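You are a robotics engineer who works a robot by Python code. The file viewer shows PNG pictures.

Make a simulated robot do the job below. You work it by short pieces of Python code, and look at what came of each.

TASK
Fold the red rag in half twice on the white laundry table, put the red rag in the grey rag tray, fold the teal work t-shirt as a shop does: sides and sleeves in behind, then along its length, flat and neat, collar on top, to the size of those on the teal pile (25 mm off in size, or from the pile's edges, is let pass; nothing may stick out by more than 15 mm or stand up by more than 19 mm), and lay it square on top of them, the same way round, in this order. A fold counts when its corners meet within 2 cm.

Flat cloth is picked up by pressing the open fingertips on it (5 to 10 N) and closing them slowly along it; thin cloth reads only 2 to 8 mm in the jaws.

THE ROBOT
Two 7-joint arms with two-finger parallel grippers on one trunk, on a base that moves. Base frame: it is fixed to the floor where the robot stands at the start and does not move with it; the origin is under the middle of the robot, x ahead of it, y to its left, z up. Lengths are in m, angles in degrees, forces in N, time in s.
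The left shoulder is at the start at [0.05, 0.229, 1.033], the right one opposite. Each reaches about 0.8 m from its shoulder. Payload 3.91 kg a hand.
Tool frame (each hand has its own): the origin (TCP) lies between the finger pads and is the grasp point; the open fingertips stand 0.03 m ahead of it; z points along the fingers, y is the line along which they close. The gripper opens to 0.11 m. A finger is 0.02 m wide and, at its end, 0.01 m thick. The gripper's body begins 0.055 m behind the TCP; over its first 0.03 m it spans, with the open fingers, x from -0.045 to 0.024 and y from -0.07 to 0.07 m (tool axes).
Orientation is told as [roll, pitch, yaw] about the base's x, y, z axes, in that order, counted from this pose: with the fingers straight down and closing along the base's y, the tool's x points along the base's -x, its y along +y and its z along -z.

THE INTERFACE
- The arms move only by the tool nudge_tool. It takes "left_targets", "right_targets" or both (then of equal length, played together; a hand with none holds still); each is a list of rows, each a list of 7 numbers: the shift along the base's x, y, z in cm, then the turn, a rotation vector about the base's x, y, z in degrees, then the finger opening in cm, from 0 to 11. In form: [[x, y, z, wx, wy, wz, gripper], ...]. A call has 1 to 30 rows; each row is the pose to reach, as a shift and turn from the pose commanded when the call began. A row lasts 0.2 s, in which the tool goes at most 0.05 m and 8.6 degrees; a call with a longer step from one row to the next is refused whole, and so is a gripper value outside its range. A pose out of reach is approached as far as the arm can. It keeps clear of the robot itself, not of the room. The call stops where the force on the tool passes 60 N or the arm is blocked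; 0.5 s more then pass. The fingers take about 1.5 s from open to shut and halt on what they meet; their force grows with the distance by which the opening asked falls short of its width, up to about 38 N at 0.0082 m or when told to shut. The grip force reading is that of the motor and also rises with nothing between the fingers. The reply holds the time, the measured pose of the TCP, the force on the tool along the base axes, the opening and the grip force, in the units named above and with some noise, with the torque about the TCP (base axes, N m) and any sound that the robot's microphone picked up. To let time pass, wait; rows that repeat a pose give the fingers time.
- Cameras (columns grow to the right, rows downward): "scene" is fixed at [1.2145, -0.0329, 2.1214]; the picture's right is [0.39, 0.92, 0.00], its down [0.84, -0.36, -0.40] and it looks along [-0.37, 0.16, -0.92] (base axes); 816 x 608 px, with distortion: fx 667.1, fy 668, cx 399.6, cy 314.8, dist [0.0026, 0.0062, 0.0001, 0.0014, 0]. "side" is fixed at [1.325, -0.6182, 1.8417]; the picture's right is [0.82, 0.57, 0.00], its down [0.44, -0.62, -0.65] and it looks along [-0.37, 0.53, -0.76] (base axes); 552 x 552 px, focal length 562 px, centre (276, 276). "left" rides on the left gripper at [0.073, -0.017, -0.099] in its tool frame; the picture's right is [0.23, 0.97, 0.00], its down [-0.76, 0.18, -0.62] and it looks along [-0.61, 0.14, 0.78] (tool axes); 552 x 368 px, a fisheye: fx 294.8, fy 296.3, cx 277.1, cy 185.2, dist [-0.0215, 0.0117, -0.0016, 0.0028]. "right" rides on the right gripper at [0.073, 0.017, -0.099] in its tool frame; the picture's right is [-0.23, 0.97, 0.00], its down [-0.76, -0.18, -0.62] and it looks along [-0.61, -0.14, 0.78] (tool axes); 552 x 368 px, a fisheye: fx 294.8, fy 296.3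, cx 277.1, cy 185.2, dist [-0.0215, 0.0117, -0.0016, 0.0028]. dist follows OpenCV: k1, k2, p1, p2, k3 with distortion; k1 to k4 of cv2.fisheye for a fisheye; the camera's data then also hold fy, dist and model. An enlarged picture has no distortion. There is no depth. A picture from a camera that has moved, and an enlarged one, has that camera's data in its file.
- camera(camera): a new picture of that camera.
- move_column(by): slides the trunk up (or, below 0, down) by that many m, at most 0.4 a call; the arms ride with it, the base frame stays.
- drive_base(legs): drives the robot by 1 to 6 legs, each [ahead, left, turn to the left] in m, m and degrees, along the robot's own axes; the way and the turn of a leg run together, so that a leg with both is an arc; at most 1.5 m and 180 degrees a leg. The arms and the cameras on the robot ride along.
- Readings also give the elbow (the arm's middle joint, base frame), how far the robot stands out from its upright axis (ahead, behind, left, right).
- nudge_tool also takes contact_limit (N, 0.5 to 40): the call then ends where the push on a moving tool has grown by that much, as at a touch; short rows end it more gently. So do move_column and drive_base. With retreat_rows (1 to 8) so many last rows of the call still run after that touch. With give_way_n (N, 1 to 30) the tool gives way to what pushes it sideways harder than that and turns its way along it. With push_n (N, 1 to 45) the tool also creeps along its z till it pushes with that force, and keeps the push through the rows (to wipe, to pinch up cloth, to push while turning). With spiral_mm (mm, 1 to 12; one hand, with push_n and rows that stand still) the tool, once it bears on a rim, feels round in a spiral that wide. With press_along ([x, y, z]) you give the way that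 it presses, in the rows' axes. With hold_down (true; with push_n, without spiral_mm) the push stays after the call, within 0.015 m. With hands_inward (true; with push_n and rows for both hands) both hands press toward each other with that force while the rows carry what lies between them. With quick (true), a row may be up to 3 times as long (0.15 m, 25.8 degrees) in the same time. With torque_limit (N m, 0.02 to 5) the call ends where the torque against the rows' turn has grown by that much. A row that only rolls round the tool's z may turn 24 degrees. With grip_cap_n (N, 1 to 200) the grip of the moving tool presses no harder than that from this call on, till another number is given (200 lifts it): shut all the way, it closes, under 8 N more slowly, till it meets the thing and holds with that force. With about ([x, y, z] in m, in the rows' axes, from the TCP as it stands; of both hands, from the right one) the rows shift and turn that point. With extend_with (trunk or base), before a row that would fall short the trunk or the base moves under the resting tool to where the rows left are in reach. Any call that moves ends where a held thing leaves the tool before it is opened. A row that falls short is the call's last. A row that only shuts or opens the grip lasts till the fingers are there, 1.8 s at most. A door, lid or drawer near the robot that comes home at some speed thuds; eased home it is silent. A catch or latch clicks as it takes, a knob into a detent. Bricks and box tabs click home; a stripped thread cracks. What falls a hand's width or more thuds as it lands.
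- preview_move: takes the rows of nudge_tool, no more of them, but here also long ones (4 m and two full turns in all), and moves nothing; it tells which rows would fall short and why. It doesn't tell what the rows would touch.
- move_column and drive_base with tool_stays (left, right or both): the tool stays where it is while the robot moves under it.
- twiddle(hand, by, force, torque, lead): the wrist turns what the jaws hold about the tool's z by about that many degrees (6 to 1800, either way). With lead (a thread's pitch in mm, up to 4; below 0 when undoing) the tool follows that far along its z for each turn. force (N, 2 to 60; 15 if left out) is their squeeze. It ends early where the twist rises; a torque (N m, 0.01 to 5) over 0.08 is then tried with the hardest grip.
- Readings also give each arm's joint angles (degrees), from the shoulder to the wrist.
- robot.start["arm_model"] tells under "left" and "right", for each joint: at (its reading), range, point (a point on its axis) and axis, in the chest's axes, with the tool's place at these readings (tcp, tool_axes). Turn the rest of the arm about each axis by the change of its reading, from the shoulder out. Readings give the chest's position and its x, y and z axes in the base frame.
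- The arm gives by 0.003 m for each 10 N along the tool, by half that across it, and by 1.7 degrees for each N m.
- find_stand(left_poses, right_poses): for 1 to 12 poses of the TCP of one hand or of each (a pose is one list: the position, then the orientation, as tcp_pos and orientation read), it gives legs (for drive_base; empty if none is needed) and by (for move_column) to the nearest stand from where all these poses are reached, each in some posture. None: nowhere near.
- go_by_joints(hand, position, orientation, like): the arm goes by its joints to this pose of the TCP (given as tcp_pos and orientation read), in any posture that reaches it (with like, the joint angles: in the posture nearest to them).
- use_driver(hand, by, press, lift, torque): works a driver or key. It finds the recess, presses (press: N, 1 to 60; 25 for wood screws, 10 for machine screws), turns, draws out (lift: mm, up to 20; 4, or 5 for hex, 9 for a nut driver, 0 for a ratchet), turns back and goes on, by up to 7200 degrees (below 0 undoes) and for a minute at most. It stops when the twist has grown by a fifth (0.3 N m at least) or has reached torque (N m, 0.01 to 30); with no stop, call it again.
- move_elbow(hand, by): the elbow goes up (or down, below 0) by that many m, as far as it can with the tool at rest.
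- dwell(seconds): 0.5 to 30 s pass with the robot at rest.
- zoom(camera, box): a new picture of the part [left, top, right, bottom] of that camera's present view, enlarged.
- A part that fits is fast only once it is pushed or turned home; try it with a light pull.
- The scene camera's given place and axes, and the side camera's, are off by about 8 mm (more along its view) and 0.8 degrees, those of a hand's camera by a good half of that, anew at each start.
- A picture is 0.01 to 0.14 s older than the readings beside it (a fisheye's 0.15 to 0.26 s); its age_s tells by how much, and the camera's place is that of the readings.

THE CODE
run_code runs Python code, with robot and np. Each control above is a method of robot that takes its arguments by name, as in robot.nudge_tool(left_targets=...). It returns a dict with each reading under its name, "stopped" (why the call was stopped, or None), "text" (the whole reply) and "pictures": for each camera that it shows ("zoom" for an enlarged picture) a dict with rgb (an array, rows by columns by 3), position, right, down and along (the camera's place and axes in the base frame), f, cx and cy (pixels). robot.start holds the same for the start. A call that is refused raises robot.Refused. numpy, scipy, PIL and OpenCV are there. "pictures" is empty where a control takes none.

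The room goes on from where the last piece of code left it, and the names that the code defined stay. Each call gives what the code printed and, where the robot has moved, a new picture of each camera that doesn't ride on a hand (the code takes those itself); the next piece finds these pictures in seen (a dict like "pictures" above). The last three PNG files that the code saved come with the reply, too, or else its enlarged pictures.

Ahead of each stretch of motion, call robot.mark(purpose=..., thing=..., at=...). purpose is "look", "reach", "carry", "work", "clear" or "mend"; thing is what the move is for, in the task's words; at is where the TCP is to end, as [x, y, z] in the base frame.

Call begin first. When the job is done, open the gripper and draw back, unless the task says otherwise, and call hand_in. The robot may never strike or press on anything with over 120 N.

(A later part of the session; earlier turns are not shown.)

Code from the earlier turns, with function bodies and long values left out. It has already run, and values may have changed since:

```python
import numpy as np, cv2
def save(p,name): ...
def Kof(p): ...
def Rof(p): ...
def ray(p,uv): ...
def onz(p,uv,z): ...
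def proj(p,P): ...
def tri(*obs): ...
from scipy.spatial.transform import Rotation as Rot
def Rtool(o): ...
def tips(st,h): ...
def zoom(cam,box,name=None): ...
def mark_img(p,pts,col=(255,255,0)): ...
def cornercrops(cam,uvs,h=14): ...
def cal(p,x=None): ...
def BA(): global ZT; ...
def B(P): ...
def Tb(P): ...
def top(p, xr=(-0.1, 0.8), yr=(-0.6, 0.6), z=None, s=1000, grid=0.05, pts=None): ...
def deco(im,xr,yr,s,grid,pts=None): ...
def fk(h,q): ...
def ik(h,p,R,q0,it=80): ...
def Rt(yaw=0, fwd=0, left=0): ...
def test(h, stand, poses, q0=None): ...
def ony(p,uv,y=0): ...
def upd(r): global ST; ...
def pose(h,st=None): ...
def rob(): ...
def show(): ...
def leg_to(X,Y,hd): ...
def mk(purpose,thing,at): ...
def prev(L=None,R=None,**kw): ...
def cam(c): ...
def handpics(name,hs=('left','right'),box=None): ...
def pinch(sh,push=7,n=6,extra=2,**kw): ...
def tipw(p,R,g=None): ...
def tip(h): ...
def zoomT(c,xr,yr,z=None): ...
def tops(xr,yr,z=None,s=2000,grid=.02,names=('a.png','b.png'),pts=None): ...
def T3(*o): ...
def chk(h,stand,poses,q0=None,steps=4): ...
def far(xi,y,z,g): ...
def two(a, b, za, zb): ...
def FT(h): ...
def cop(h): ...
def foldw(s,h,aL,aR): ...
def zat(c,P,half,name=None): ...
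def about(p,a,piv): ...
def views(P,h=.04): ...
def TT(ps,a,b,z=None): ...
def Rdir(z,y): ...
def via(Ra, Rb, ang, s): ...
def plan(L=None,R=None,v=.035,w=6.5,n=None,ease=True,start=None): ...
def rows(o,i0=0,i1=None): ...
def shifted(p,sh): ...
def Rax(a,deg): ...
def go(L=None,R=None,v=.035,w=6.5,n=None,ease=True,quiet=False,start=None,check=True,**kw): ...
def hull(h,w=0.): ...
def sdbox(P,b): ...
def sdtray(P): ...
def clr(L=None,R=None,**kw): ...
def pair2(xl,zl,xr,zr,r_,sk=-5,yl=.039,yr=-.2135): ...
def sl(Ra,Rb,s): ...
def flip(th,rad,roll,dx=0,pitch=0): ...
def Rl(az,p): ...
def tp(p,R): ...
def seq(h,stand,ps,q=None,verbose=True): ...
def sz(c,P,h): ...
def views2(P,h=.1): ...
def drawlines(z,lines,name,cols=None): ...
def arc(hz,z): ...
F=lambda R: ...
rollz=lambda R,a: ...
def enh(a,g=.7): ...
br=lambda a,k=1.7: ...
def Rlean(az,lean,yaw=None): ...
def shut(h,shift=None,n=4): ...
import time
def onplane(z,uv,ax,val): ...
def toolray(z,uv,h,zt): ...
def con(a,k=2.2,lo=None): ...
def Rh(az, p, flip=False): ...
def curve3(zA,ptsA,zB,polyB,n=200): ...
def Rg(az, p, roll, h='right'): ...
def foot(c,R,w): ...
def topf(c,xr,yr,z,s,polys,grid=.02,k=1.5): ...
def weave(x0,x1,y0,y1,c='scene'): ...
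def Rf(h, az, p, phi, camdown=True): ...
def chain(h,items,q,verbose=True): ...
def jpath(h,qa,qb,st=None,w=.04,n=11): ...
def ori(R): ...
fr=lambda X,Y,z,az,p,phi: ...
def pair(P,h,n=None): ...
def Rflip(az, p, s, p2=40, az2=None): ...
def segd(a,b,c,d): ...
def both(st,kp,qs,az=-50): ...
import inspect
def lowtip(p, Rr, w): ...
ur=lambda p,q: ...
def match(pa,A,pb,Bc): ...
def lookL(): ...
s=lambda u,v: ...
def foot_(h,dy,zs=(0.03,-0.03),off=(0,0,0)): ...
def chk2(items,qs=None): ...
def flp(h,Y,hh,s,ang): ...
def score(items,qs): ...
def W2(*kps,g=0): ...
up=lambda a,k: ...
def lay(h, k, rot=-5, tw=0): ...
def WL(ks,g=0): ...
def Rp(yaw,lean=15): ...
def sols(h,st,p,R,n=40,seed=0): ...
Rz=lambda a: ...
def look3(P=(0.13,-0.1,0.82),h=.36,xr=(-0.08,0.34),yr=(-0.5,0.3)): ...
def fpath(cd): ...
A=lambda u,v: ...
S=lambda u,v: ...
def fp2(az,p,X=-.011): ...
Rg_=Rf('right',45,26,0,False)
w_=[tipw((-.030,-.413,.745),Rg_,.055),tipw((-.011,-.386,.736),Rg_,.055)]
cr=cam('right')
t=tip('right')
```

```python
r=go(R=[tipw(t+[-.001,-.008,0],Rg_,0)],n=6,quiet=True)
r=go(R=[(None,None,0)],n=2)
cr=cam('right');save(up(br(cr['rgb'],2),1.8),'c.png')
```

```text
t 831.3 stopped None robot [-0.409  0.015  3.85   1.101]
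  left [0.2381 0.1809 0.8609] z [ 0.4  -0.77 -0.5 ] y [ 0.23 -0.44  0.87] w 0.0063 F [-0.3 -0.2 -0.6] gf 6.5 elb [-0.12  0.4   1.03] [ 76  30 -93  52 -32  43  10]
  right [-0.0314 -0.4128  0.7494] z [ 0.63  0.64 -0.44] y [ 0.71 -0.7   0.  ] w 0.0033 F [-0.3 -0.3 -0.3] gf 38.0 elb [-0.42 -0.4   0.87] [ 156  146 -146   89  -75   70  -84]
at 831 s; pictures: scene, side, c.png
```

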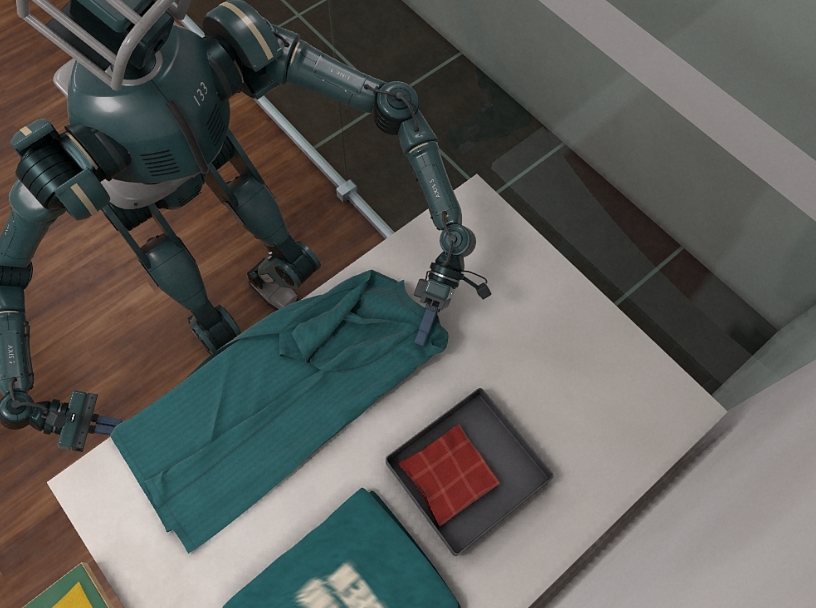

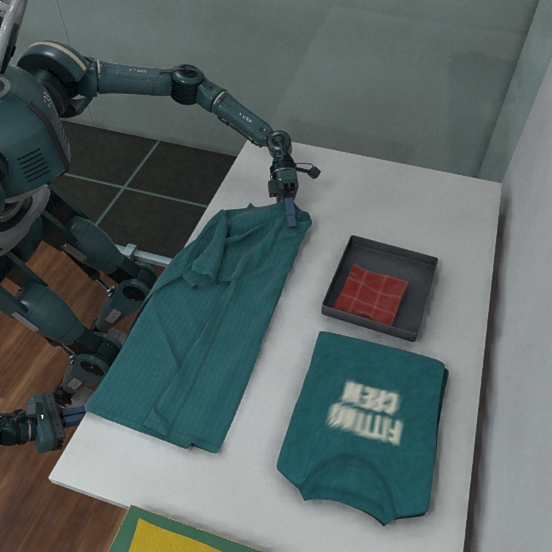

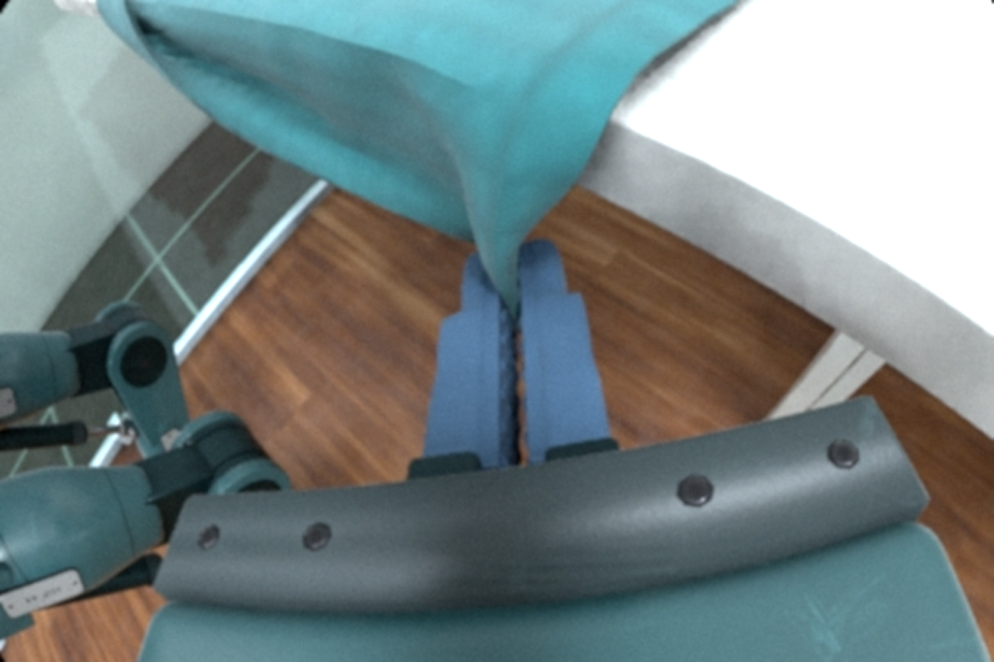

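```python
fold=[tipw((-.038,-.395,.753),Rf('right',48,25,35,False),0),tipw((-.06,-.396,.80),Rf('right',56,24,90,False),0),tipw((-.035,-.397,.853),Rf('right',63,28,140,False),0),tipw((0.018,-.398,.876),Rf('right',69,33,185,False),0),tipw((0.055,-.398,.868),Rf('right',72,36,210,False),0)]
prev(R=fold);clr(R=fold)
mk('work','teal work t-shirt',(0.085,-0.42,.84))
r=go(R=fold,v=.02,w=7)
z1,z2=look3()
cr=cam('right');save(up(br(cr['rgb'],2),1.8),'c.png')
```

```text
36 rows; every row is in reach
clear {'right': {'body-slab': 0.009, 'body-legR': 0.037, 'fing-slab': 0.02}}
t 839.0 stopped None robot [-0.409  0.015  3.85   1.102]
  left [0.2382 0.1808 0.8609] z [ 0.4  -0.77 -0.5 ] y [ 0.23 -0.44  0.87] w 0.0063 F [-0.4 -0.5 -0.4] gf 6.2 elb [-0.12  0.4   1.03] [ 76  30 -93  52 -32  43  10]
  right [ 0.0471 -0.4214  0.8853] z [ 0.25  0.77 -0.59] y [-0.73  0.55  0.41] w 0.0033 F [-0.4 -0.6 -0.3] gf 38.2 elb [-0.28 -0.52  1.1 ] [ 102   85 -123   76  -25   69  109]
at 839 s; pictures: scene, side, a.png, b.png, c.png
```

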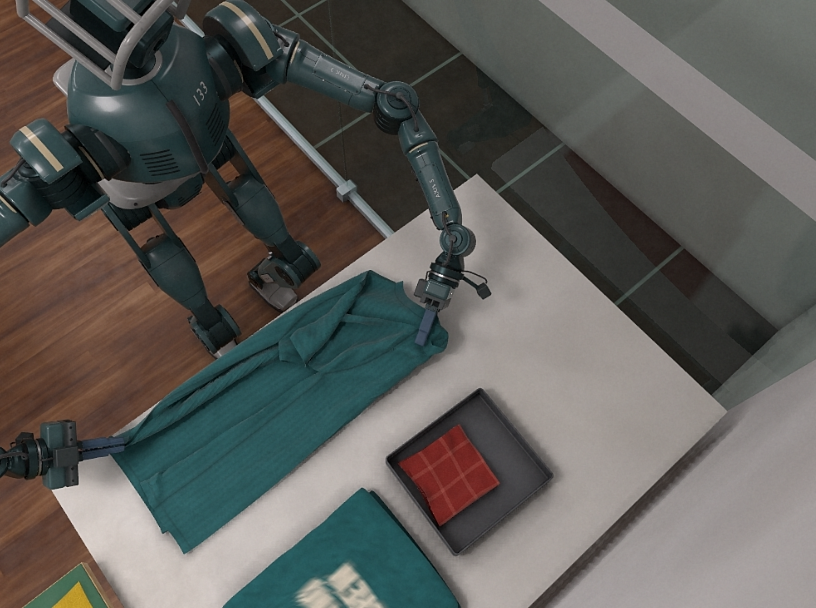

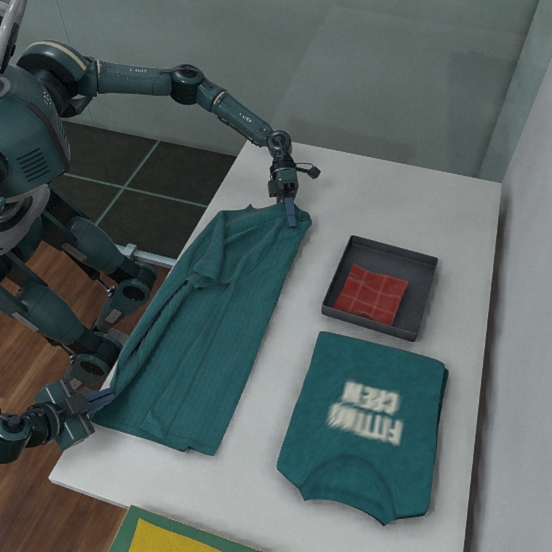

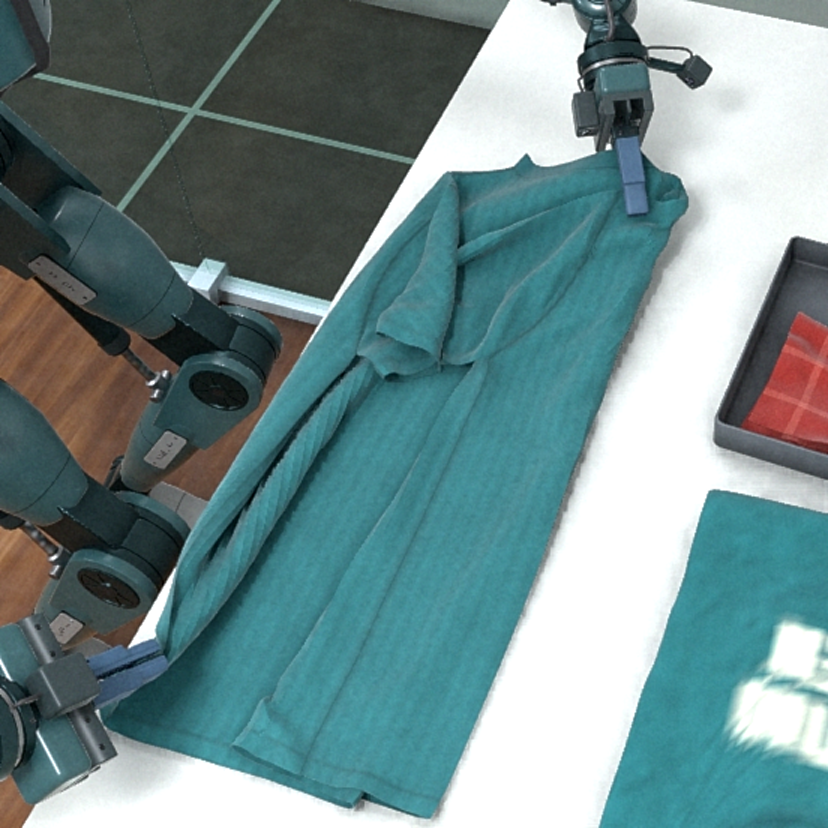

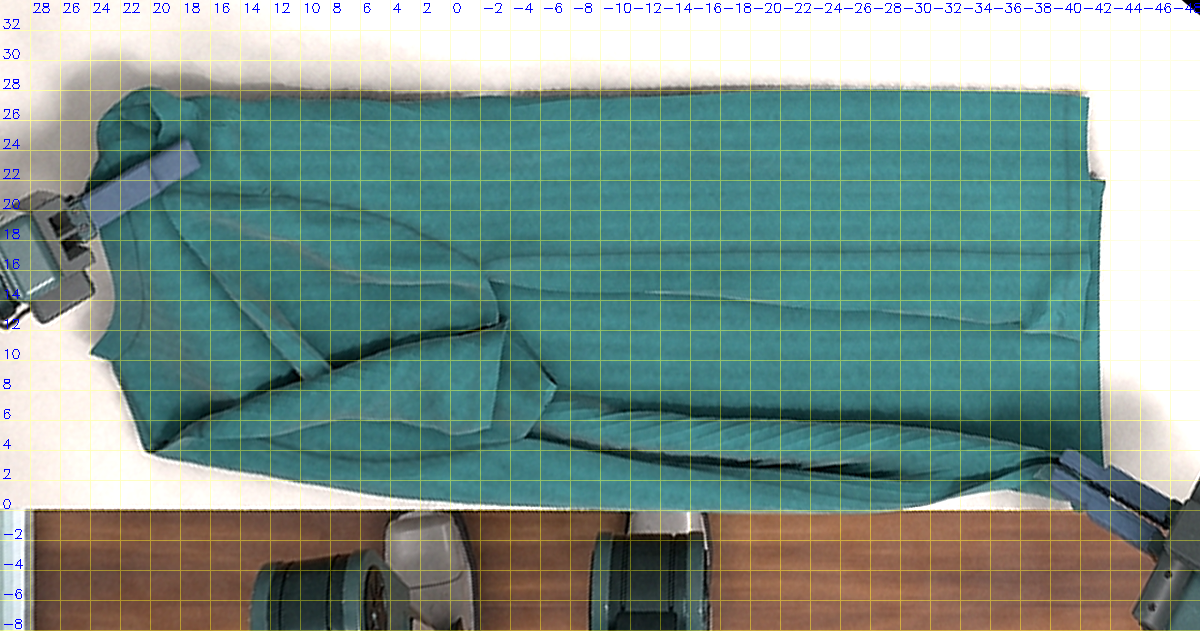

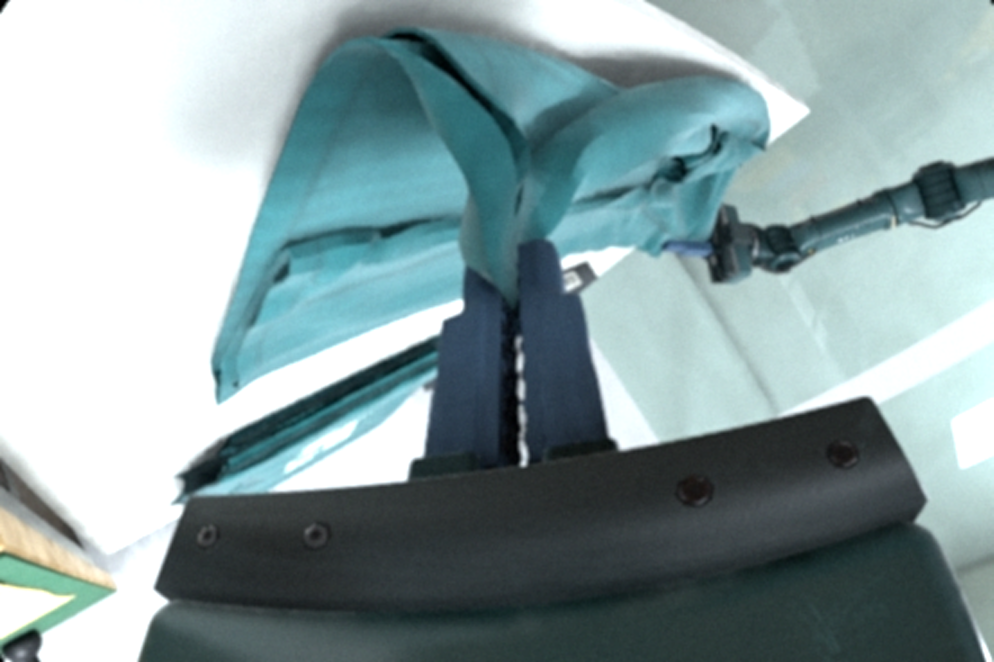

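```python
za=sz('scene',(0.04,-0.22,0.82),.15);zb=sz('side',(0.04,-0.22,0.82),.16)
save(up(br(za['rgb'],2),1.5),'a.png');save(up(br(zb['rgb'],2),1.8),'b.png')
zr=robot.zoom(camera='right',box=[170,0,450,187])['pictures']['zoom'];save(up(br(np.rot90(zr['rgb'],2),2),2),'c.png')
```

```text
at 839 s; pictures: a.png, b.png, c.png
```

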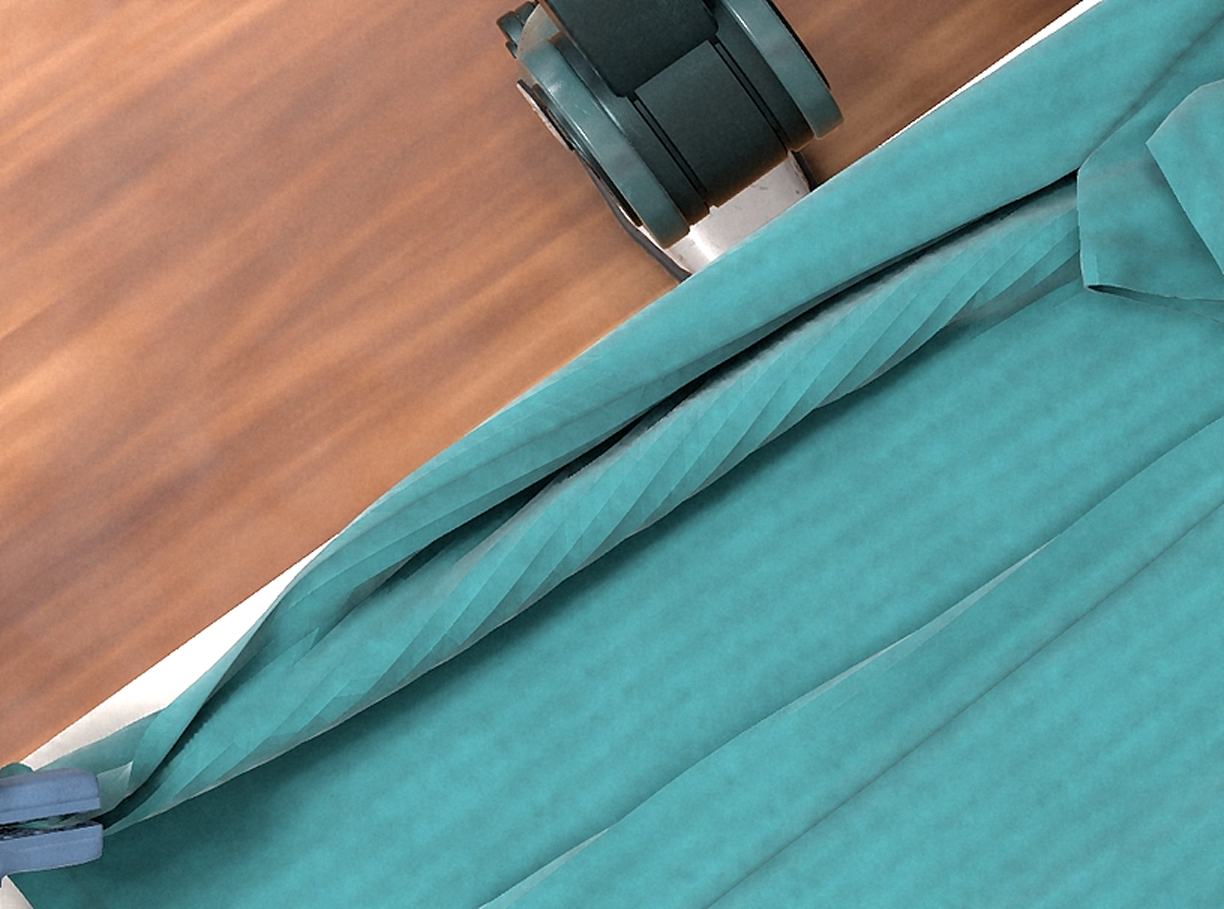

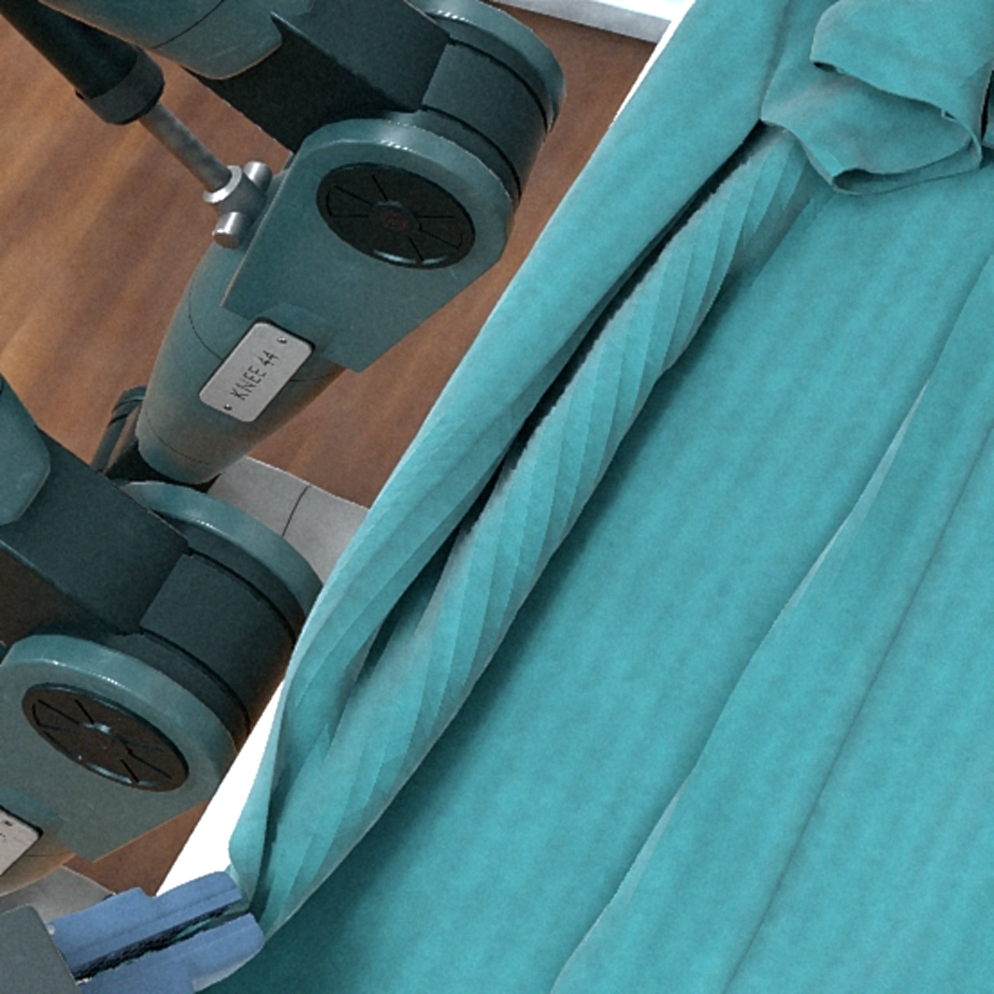

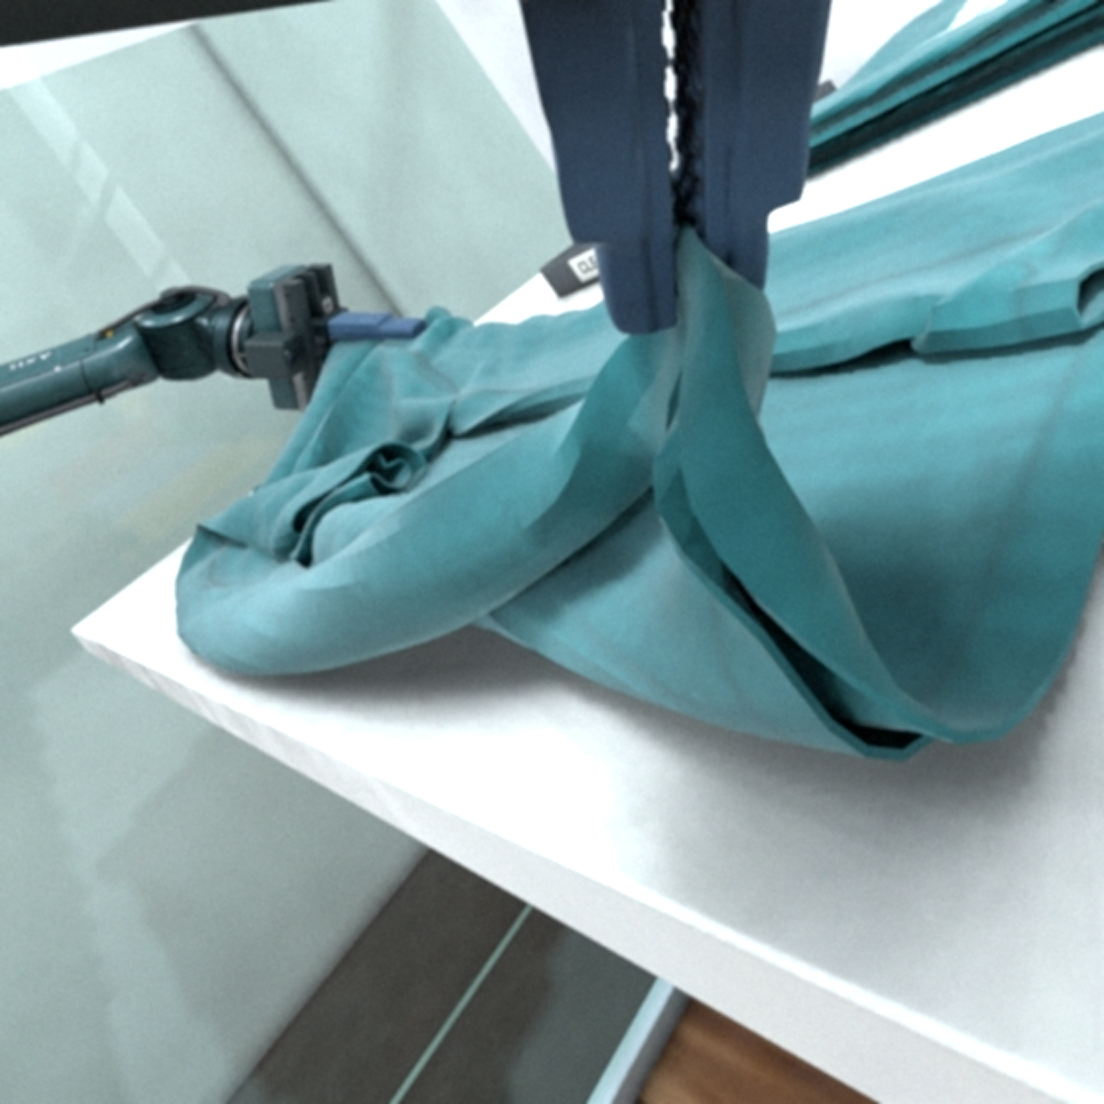

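```python
back=[tipw((0.015,-.395,.876),Rf('right',69,33,183,False),0),tipw((-.038,-.393,.853),Rf('right',64,29,142,False),0),tipw((-.067,-.393,.812),Rf('right',60,26,105,False),0)]
prev(R=back);clr(R=back)
mk('mend','teal work t-shirt',(-0.08,-0.416,.825))
r=go(R=back,v=.02,w=7)
z1,z2=look3()
cr=cam('right');save(up(br(cr['rgb'],2),1.8),'c.png')
```

```text
18 rows; every row is in reach
clear {'right': {}}
t 842.9 stopped None robot [-0.409  0.015  3.85   1.101]
  left [0.2381 0.1809 0.861 ] z [ 0.4  -0.77 -0.5 ] y [ 0.23 -0.44  0.87] w 0.0063 F [-0.3 -0.3 -0.6] gf 7.2 elb [-0.12  0.4   1.03] [ 76  30 -93  52 -32  43  10]
  right [-0.0802 -0.4161  0.8255] z [ 0.45  0.78 -0.44] y [-0.44 -0.23 -0.87] w 0.003 F [ 0.1  0.1 -0.4] gf 37.9 elb [-0.43 -0.5   1.03] [ 116  116 -139   96  -33   62    1]
at 843 s; pictures: scene, side, a.png, b.png, c.png
```

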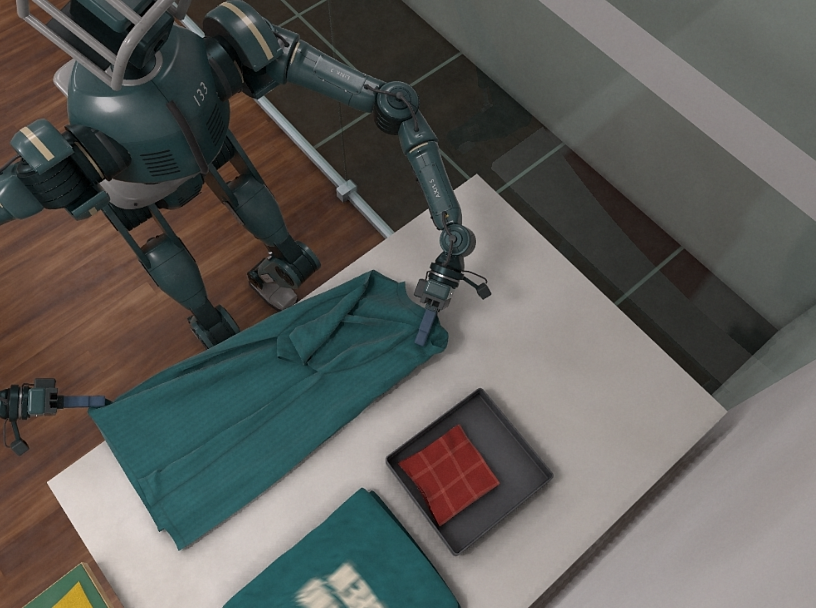

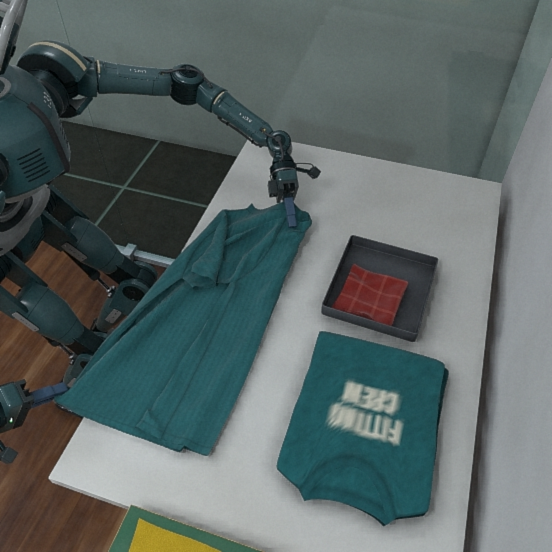

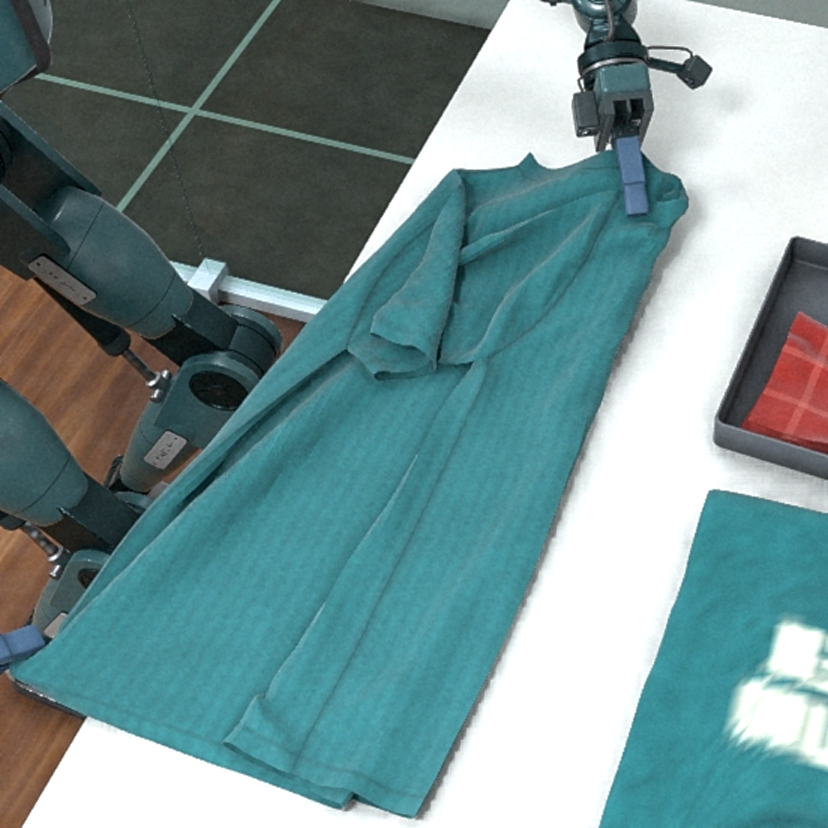

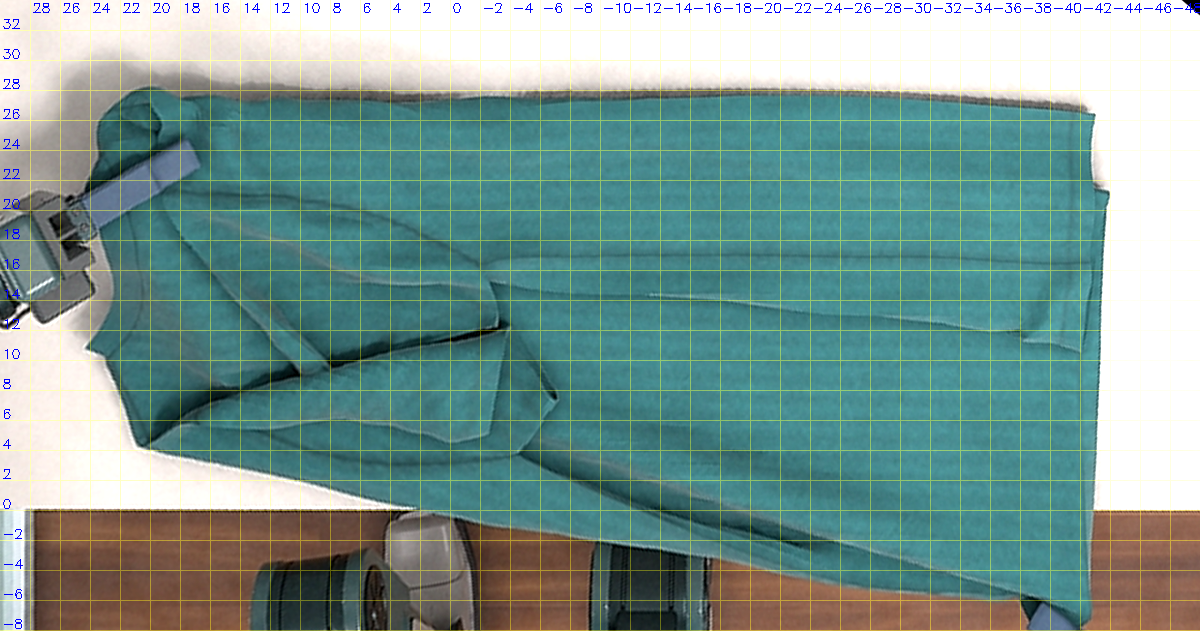

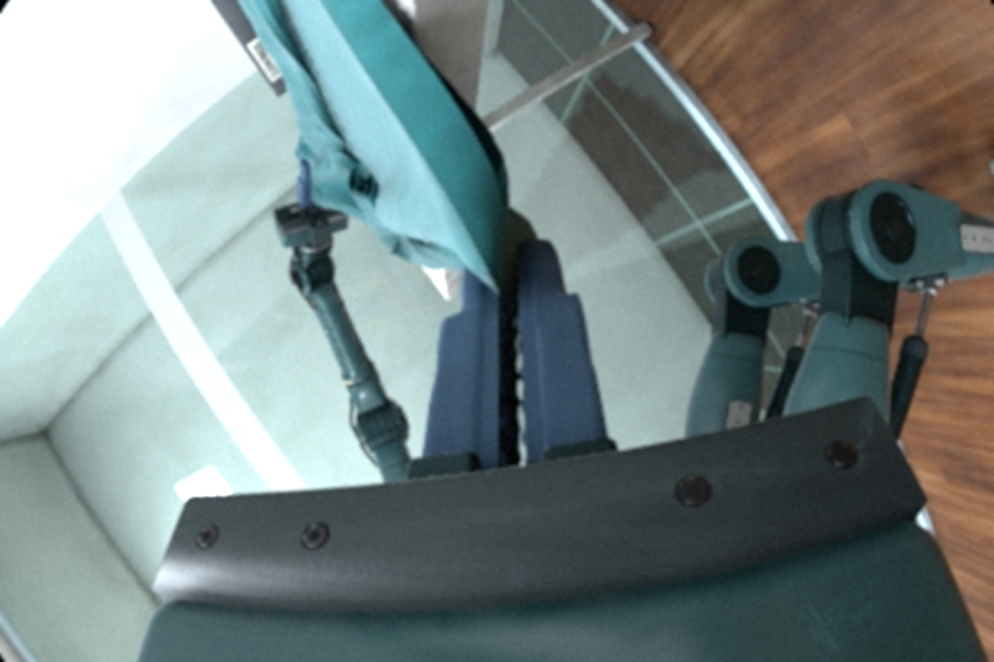

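```python
t=tip('left');print(t)
Rq=Rflip(-63,37,0)
L1=[tipw(t+[.002,.004,-.027],Rq,0),tipw(t+[.003,.003,-.025],Rq,.02),tipw(t+[-.008,.055,-.026],Rq,.024),tipw(t+[-.018,.095,-.018],Rq,.03)]
prev(L1);clr(L1)
mk('clear','teal work t-shirt',(0.22,0.275,.85))
r=go(L1,v=.013)
z1,z2=look3()
z3=sz('scene',(0.15,0.10,0.82),.16);save(up(br(z3['rgb'],1.8),1.3),'c.png')
```

```text
[0.25   0.1577 0.846 ]
7 rows; every row is in reach
clear {'left': {'body-slab': 0.016, 'fing-slab': 0.004}}
t 846.0 stopped None robot [-0.409  0.015  3.85   1.101]
  left [0.2211 0.2739 0.8468] z [ 0.36 -0.71 -0.6 ] y [ 0.27 -0.53  0.8 ] w 0.031 F [-0.3 -0.3 -0.4] gf 0.1 elb [-0.14  0.43  1.04] [ 77  37 -95  49 -34  52   8]
  right [-0.0801 -0.4162  0.8256] z [ 0.45  0.78 -0.44] y [-0.44 -0.23 -0.87] w 0.003 F [ 0.2 -0.2 -0.4] gf 37.9 elb [-0.43 -0.5   1.03] [ 116  116 -139   96  -33   62    2]
at 846 s; pictures: scene, side, a.png, b.png, c.png
```

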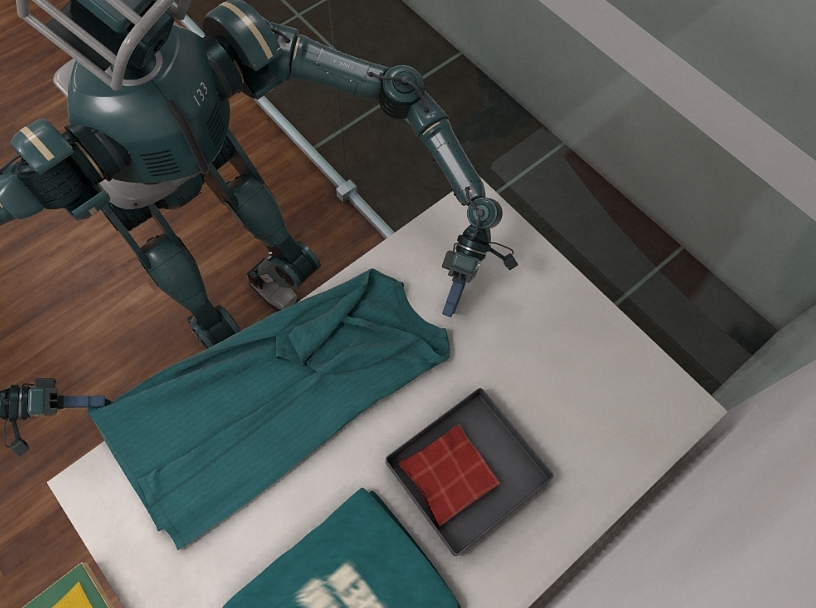

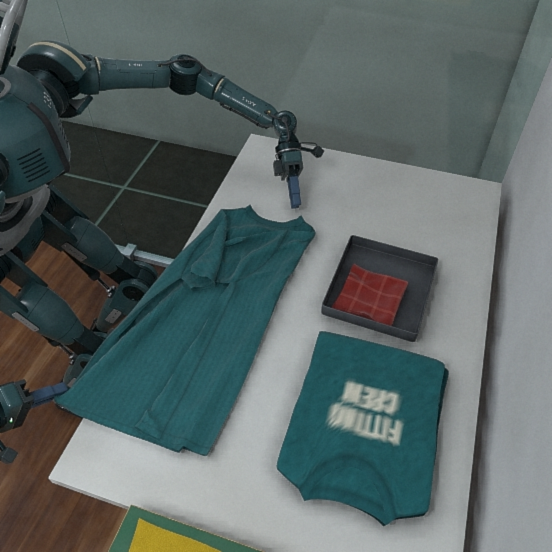

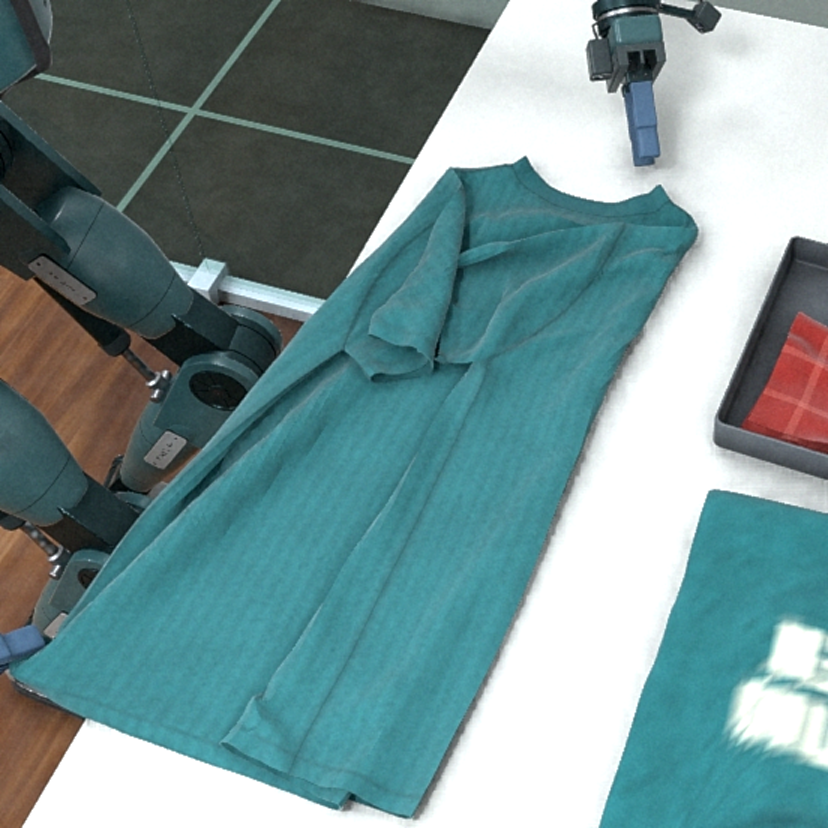

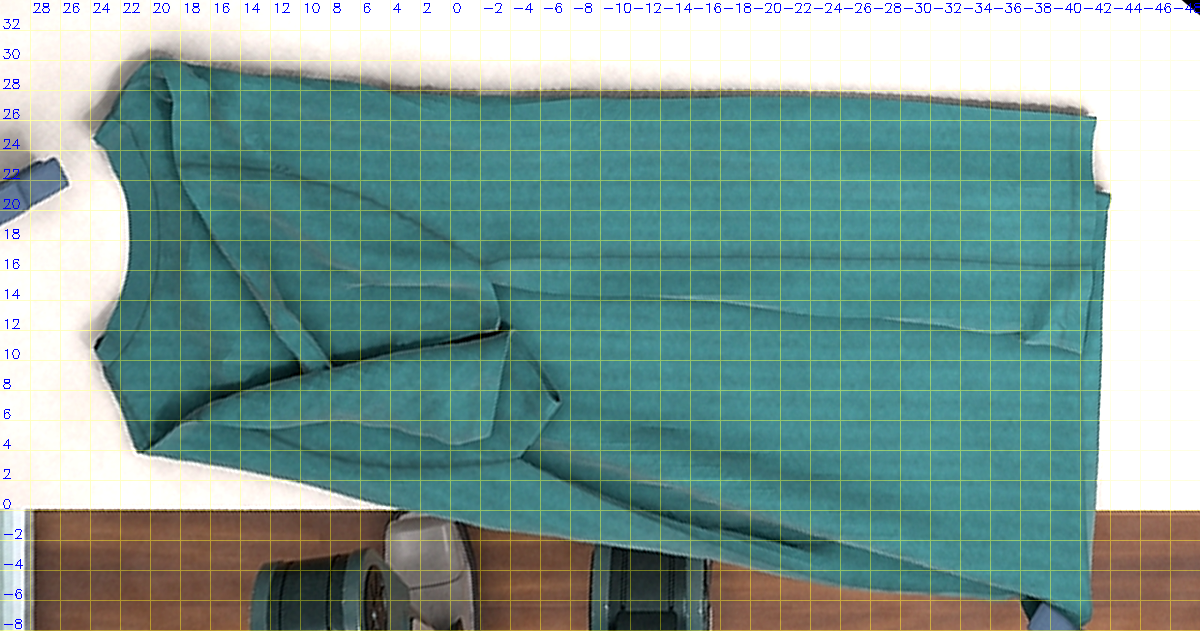

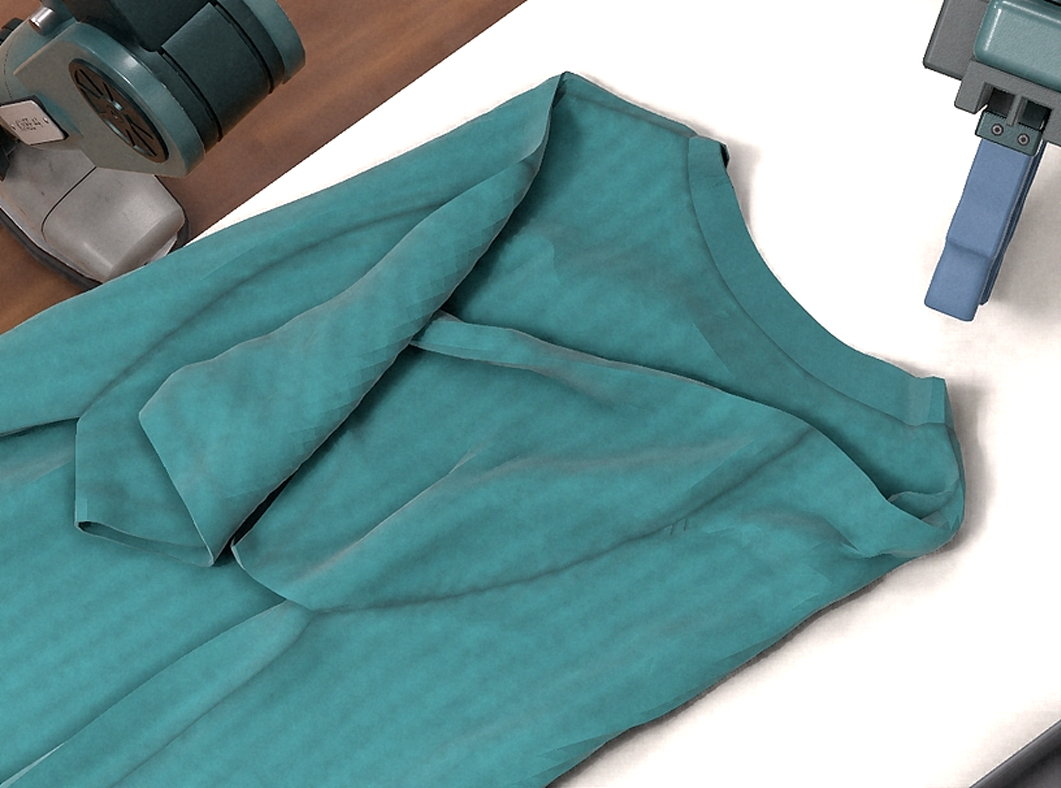

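```python
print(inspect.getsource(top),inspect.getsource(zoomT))
def avgzoom(c,xr,yr,z,n=4):
    ps=[zoomT(c,xr,yr,z) for i in range(n)];p=dict(ps[0]);p['rgb']=np.mean([q['rgb'].astype(np.float32) for q in ps],0);return p
def rect(p,xr,yr,z,s):
    X=np.linspace(xr[1],xr[0],int((xr[1]-xr[0])*s));Y=np.linspace(yr[1],yr[0],int((yr[1]-yr[0])*s));XX,YY=np.meshgrid(X,Y,indexing='ij')
    uv=np.array(proj(cal(p),B(np.c_[XX.ravel(),YY.ravel(),np.broadcast_to(z,XX.shape).ravel()]))).reshape(-1,2).astype(np.float32)
    return cv2.remap(p['rgb'].astype(np.float32),uv[:,0].reshape(XX.shape),uv[:,1].reshape(XX.shape),cv2.INTER_LINEAR)
def hmap(xr,yr,zs=np.arange(.798,.845,.001),s=1000,win=7,ps=None,n=4):
    ps=ps or [avgzoom(c,xr,yr,float(np.mean(zs)),n) for c in('scene','side')];C=[]
    for z in zs:
        I=[]
        for p in ps:
            g=np.log(rect(p,xr,yr,z,s)[...,1:].mean(-1)+5);g=cv2.GaussianBlur(g,(0,0),1.0*s/1000)-cv2.GaussianBlur(g,(0,0),4.*s/1000);I.append(np.clip(g,-.03,.03))
        G=lambda a:cv2.GaussianBlur(a,(0,0),win*s/1000)
        C.append(G(I[0]*I[1])/np.sqrt(G(I[0]**2)*G(I[1]**2)+1e-12))
    C=np.array(C);k=C.argmax(0);return zs[k],C.max(0),ps
def hshow(H,Cf,ps,xr,yr,z0,name,k=3,vmax=.04,thr=.3):
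    s=H.shape[0]/(xr[1]-xr[0]);g=rect(ps[0],xr,yr,cv2.medianBlur(H.astype(np.float32),5),s)[...,1];g=np.clip(g/np.median(g)*.8,0,1.2)
    col=cv2.applyColorMap(np.clip((H-z0)/vmax*255,0,255).astype(np.uint8),cv2.COLORMAP_TURBO)[...,::-1].astype(float);col[Cf<thr]=128
    im=up(np.clip(col*g[...,None],0,255).astype(np.uint8),k).copy()
    for X in np.arange(np.ceil(xr[0]/.02)*.02+.0,xr[1],.02):
        for Y in np.arange(np.ceil(yr[0]/.02)*.02,yr[1],.02):
            i,j=int((xr[1]-X)*s),int((yr[1]-Y)*s)
            if 0<=i<H.shape[0] and 0<=j<H.shape[1] and Cf[i,j]>thr: cv2.putText(im,str(int(round((H[i,j]-z0)*1000))),(int(j*k)-9,int(i*k)+5),0,.45,(255,255,255),1)
            if Y+.02>=yr[1]: cv2.putText(im,'%d'%round(X*100),(0,int(i*k)+5),0,.45,(0,0,0),1)
            if X+.02>=xr[1]: cv2.putText(im,'%d'%round(Y*100),(int(j*k)-9,12),0,.45,(0,0,0),1)
    save(im,name)
xr,yr=(-0.02,0.31),(-0.11,0.26)
t0=time.time();H,Cf,ps=hmap(xr,yr);hshow(H,Cf,ps,xr,yr,ZT,'a.png');print(time.time()-t0,np.median(Cf))
```

```text
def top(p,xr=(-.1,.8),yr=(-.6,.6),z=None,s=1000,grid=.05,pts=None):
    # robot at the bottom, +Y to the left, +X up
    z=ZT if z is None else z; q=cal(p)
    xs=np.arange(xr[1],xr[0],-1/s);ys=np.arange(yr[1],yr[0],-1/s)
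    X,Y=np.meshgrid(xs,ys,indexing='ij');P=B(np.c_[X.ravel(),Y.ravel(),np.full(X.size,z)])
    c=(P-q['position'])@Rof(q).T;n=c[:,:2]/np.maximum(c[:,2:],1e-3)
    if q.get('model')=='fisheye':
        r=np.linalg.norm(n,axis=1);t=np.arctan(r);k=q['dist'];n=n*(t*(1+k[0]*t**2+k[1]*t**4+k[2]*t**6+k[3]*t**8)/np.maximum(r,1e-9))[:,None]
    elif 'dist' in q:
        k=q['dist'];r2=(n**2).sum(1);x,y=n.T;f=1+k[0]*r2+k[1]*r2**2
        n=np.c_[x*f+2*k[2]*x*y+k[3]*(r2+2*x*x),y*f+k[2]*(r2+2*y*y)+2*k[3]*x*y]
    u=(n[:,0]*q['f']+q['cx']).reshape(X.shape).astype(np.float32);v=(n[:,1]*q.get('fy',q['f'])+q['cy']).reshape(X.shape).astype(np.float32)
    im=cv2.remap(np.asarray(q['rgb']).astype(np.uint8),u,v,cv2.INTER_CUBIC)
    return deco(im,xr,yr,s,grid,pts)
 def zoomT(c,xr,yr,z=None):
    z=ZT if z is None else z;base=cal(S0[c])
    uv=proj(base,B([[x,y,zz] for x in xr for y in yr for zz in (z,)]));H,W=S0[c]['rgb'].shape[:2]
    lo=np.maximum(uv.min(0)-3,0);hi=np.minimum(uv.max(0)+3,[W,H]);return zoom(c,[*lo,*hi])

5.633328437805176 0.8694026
at 846 s; pictures: a.png
```

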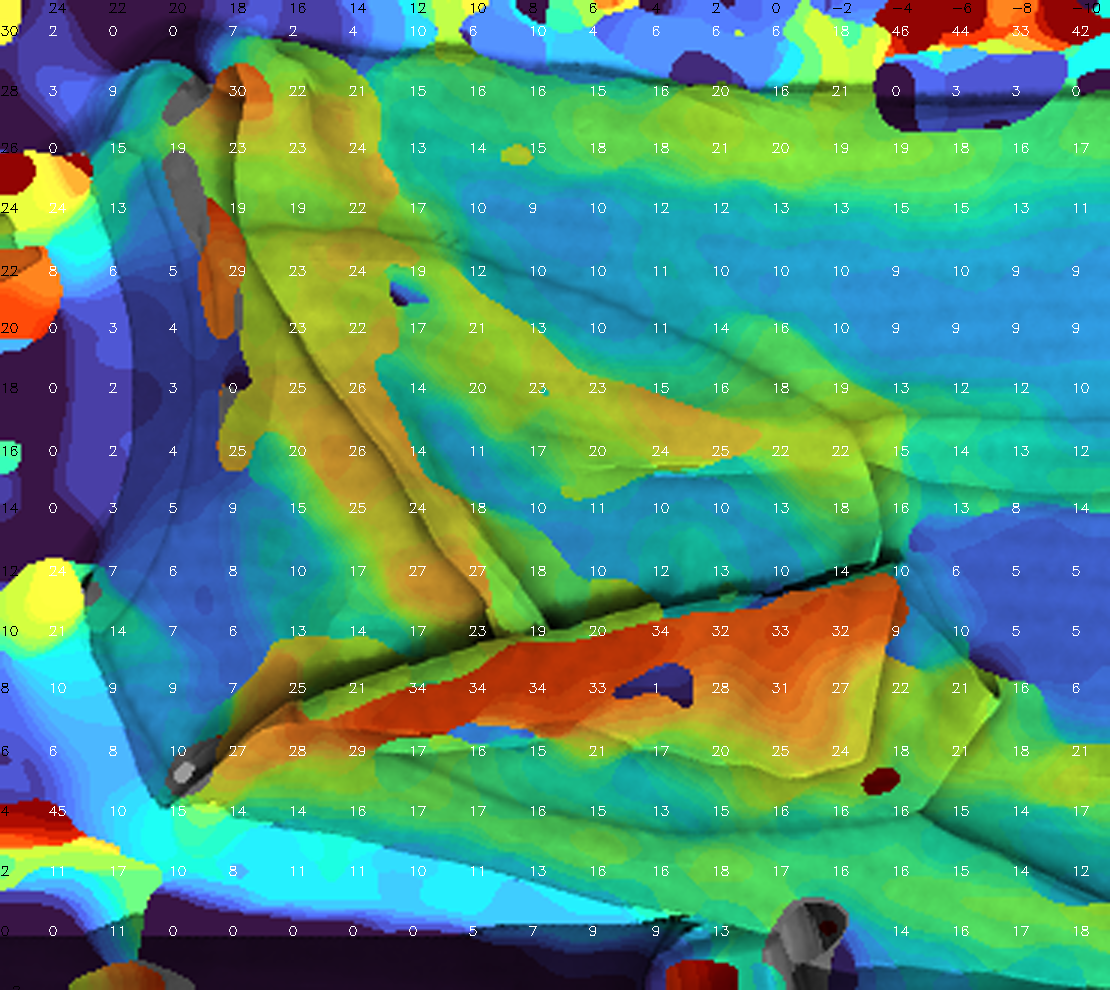

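```python
mk('reach','teal work t-shirt',(0.05,0.0,.85))
lg=leg_to(-.355,0.0,2.0);print(lg)
r=upd(robot.drive_base(legs=[lg],tool_stays='both'));show()
def Rs_(fw,side=25,yaw=0):
    # closing axis in the X-z plane; fingers leaned forward by fw, then toward -Y by side about the closing axis
    R=Rot.from_euler('y',-fw,degrees=True).as_matrix()@Rot.from_euler('x',-side,degrees=True).as_matrix()@Rt(90,0)
    return Rz(yaw)@R
print(Rs_(30).round(2),Rt(90,0).round(2),Rt(-90,0).round(2),pose('left')[1].round(2))
```

```text
[0.05339233240325459, -0.017605279716734545, -1.8499999999999979]
t 847.9 stopped None robot [-0.358 -0.001  1.85   1.102]
  left [0.22   0.2754 0.8459] z [ 0.37 -0.71 -0.6 ] y [ 0.27 -0.53  0.8 ] w 0.031 F [-0.2 -0.1 -0.3] gf 0.0 elb [-0.13  0.47  1.06] [ 78  53 -98  71 -34  44  10]
  right [-0.0803 -0.4155  0.8252] z [ 0.45  0.78 -0.44] y [-0.44 -0.24 -0.87] w 0.003 F [ 0.1 -0.2 -0.3] gf 37.6 elb [-0.43 -0.5   1.04] [ 109  123 -134  104  -36   62    0]
[[-0.21 -0.87  0.45]
 [-0.91  0.   -0.42]
 [ 0.37 -0.5  -0.78]] [[-0. -1.  0.]
 [-1.  0.  0.]
 [ 0.  0. -1.]] [[-0.  1.  0.]
 [ 1.  0.  0.]
 [ 0.  0. -1.]] [[ 0.89  0.27  0.37]
 [ 0.45 -0.53 -0.71]
 [ 0.01  0.8  -0.6 ]]
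at 848 s; pictures: scene, side
```

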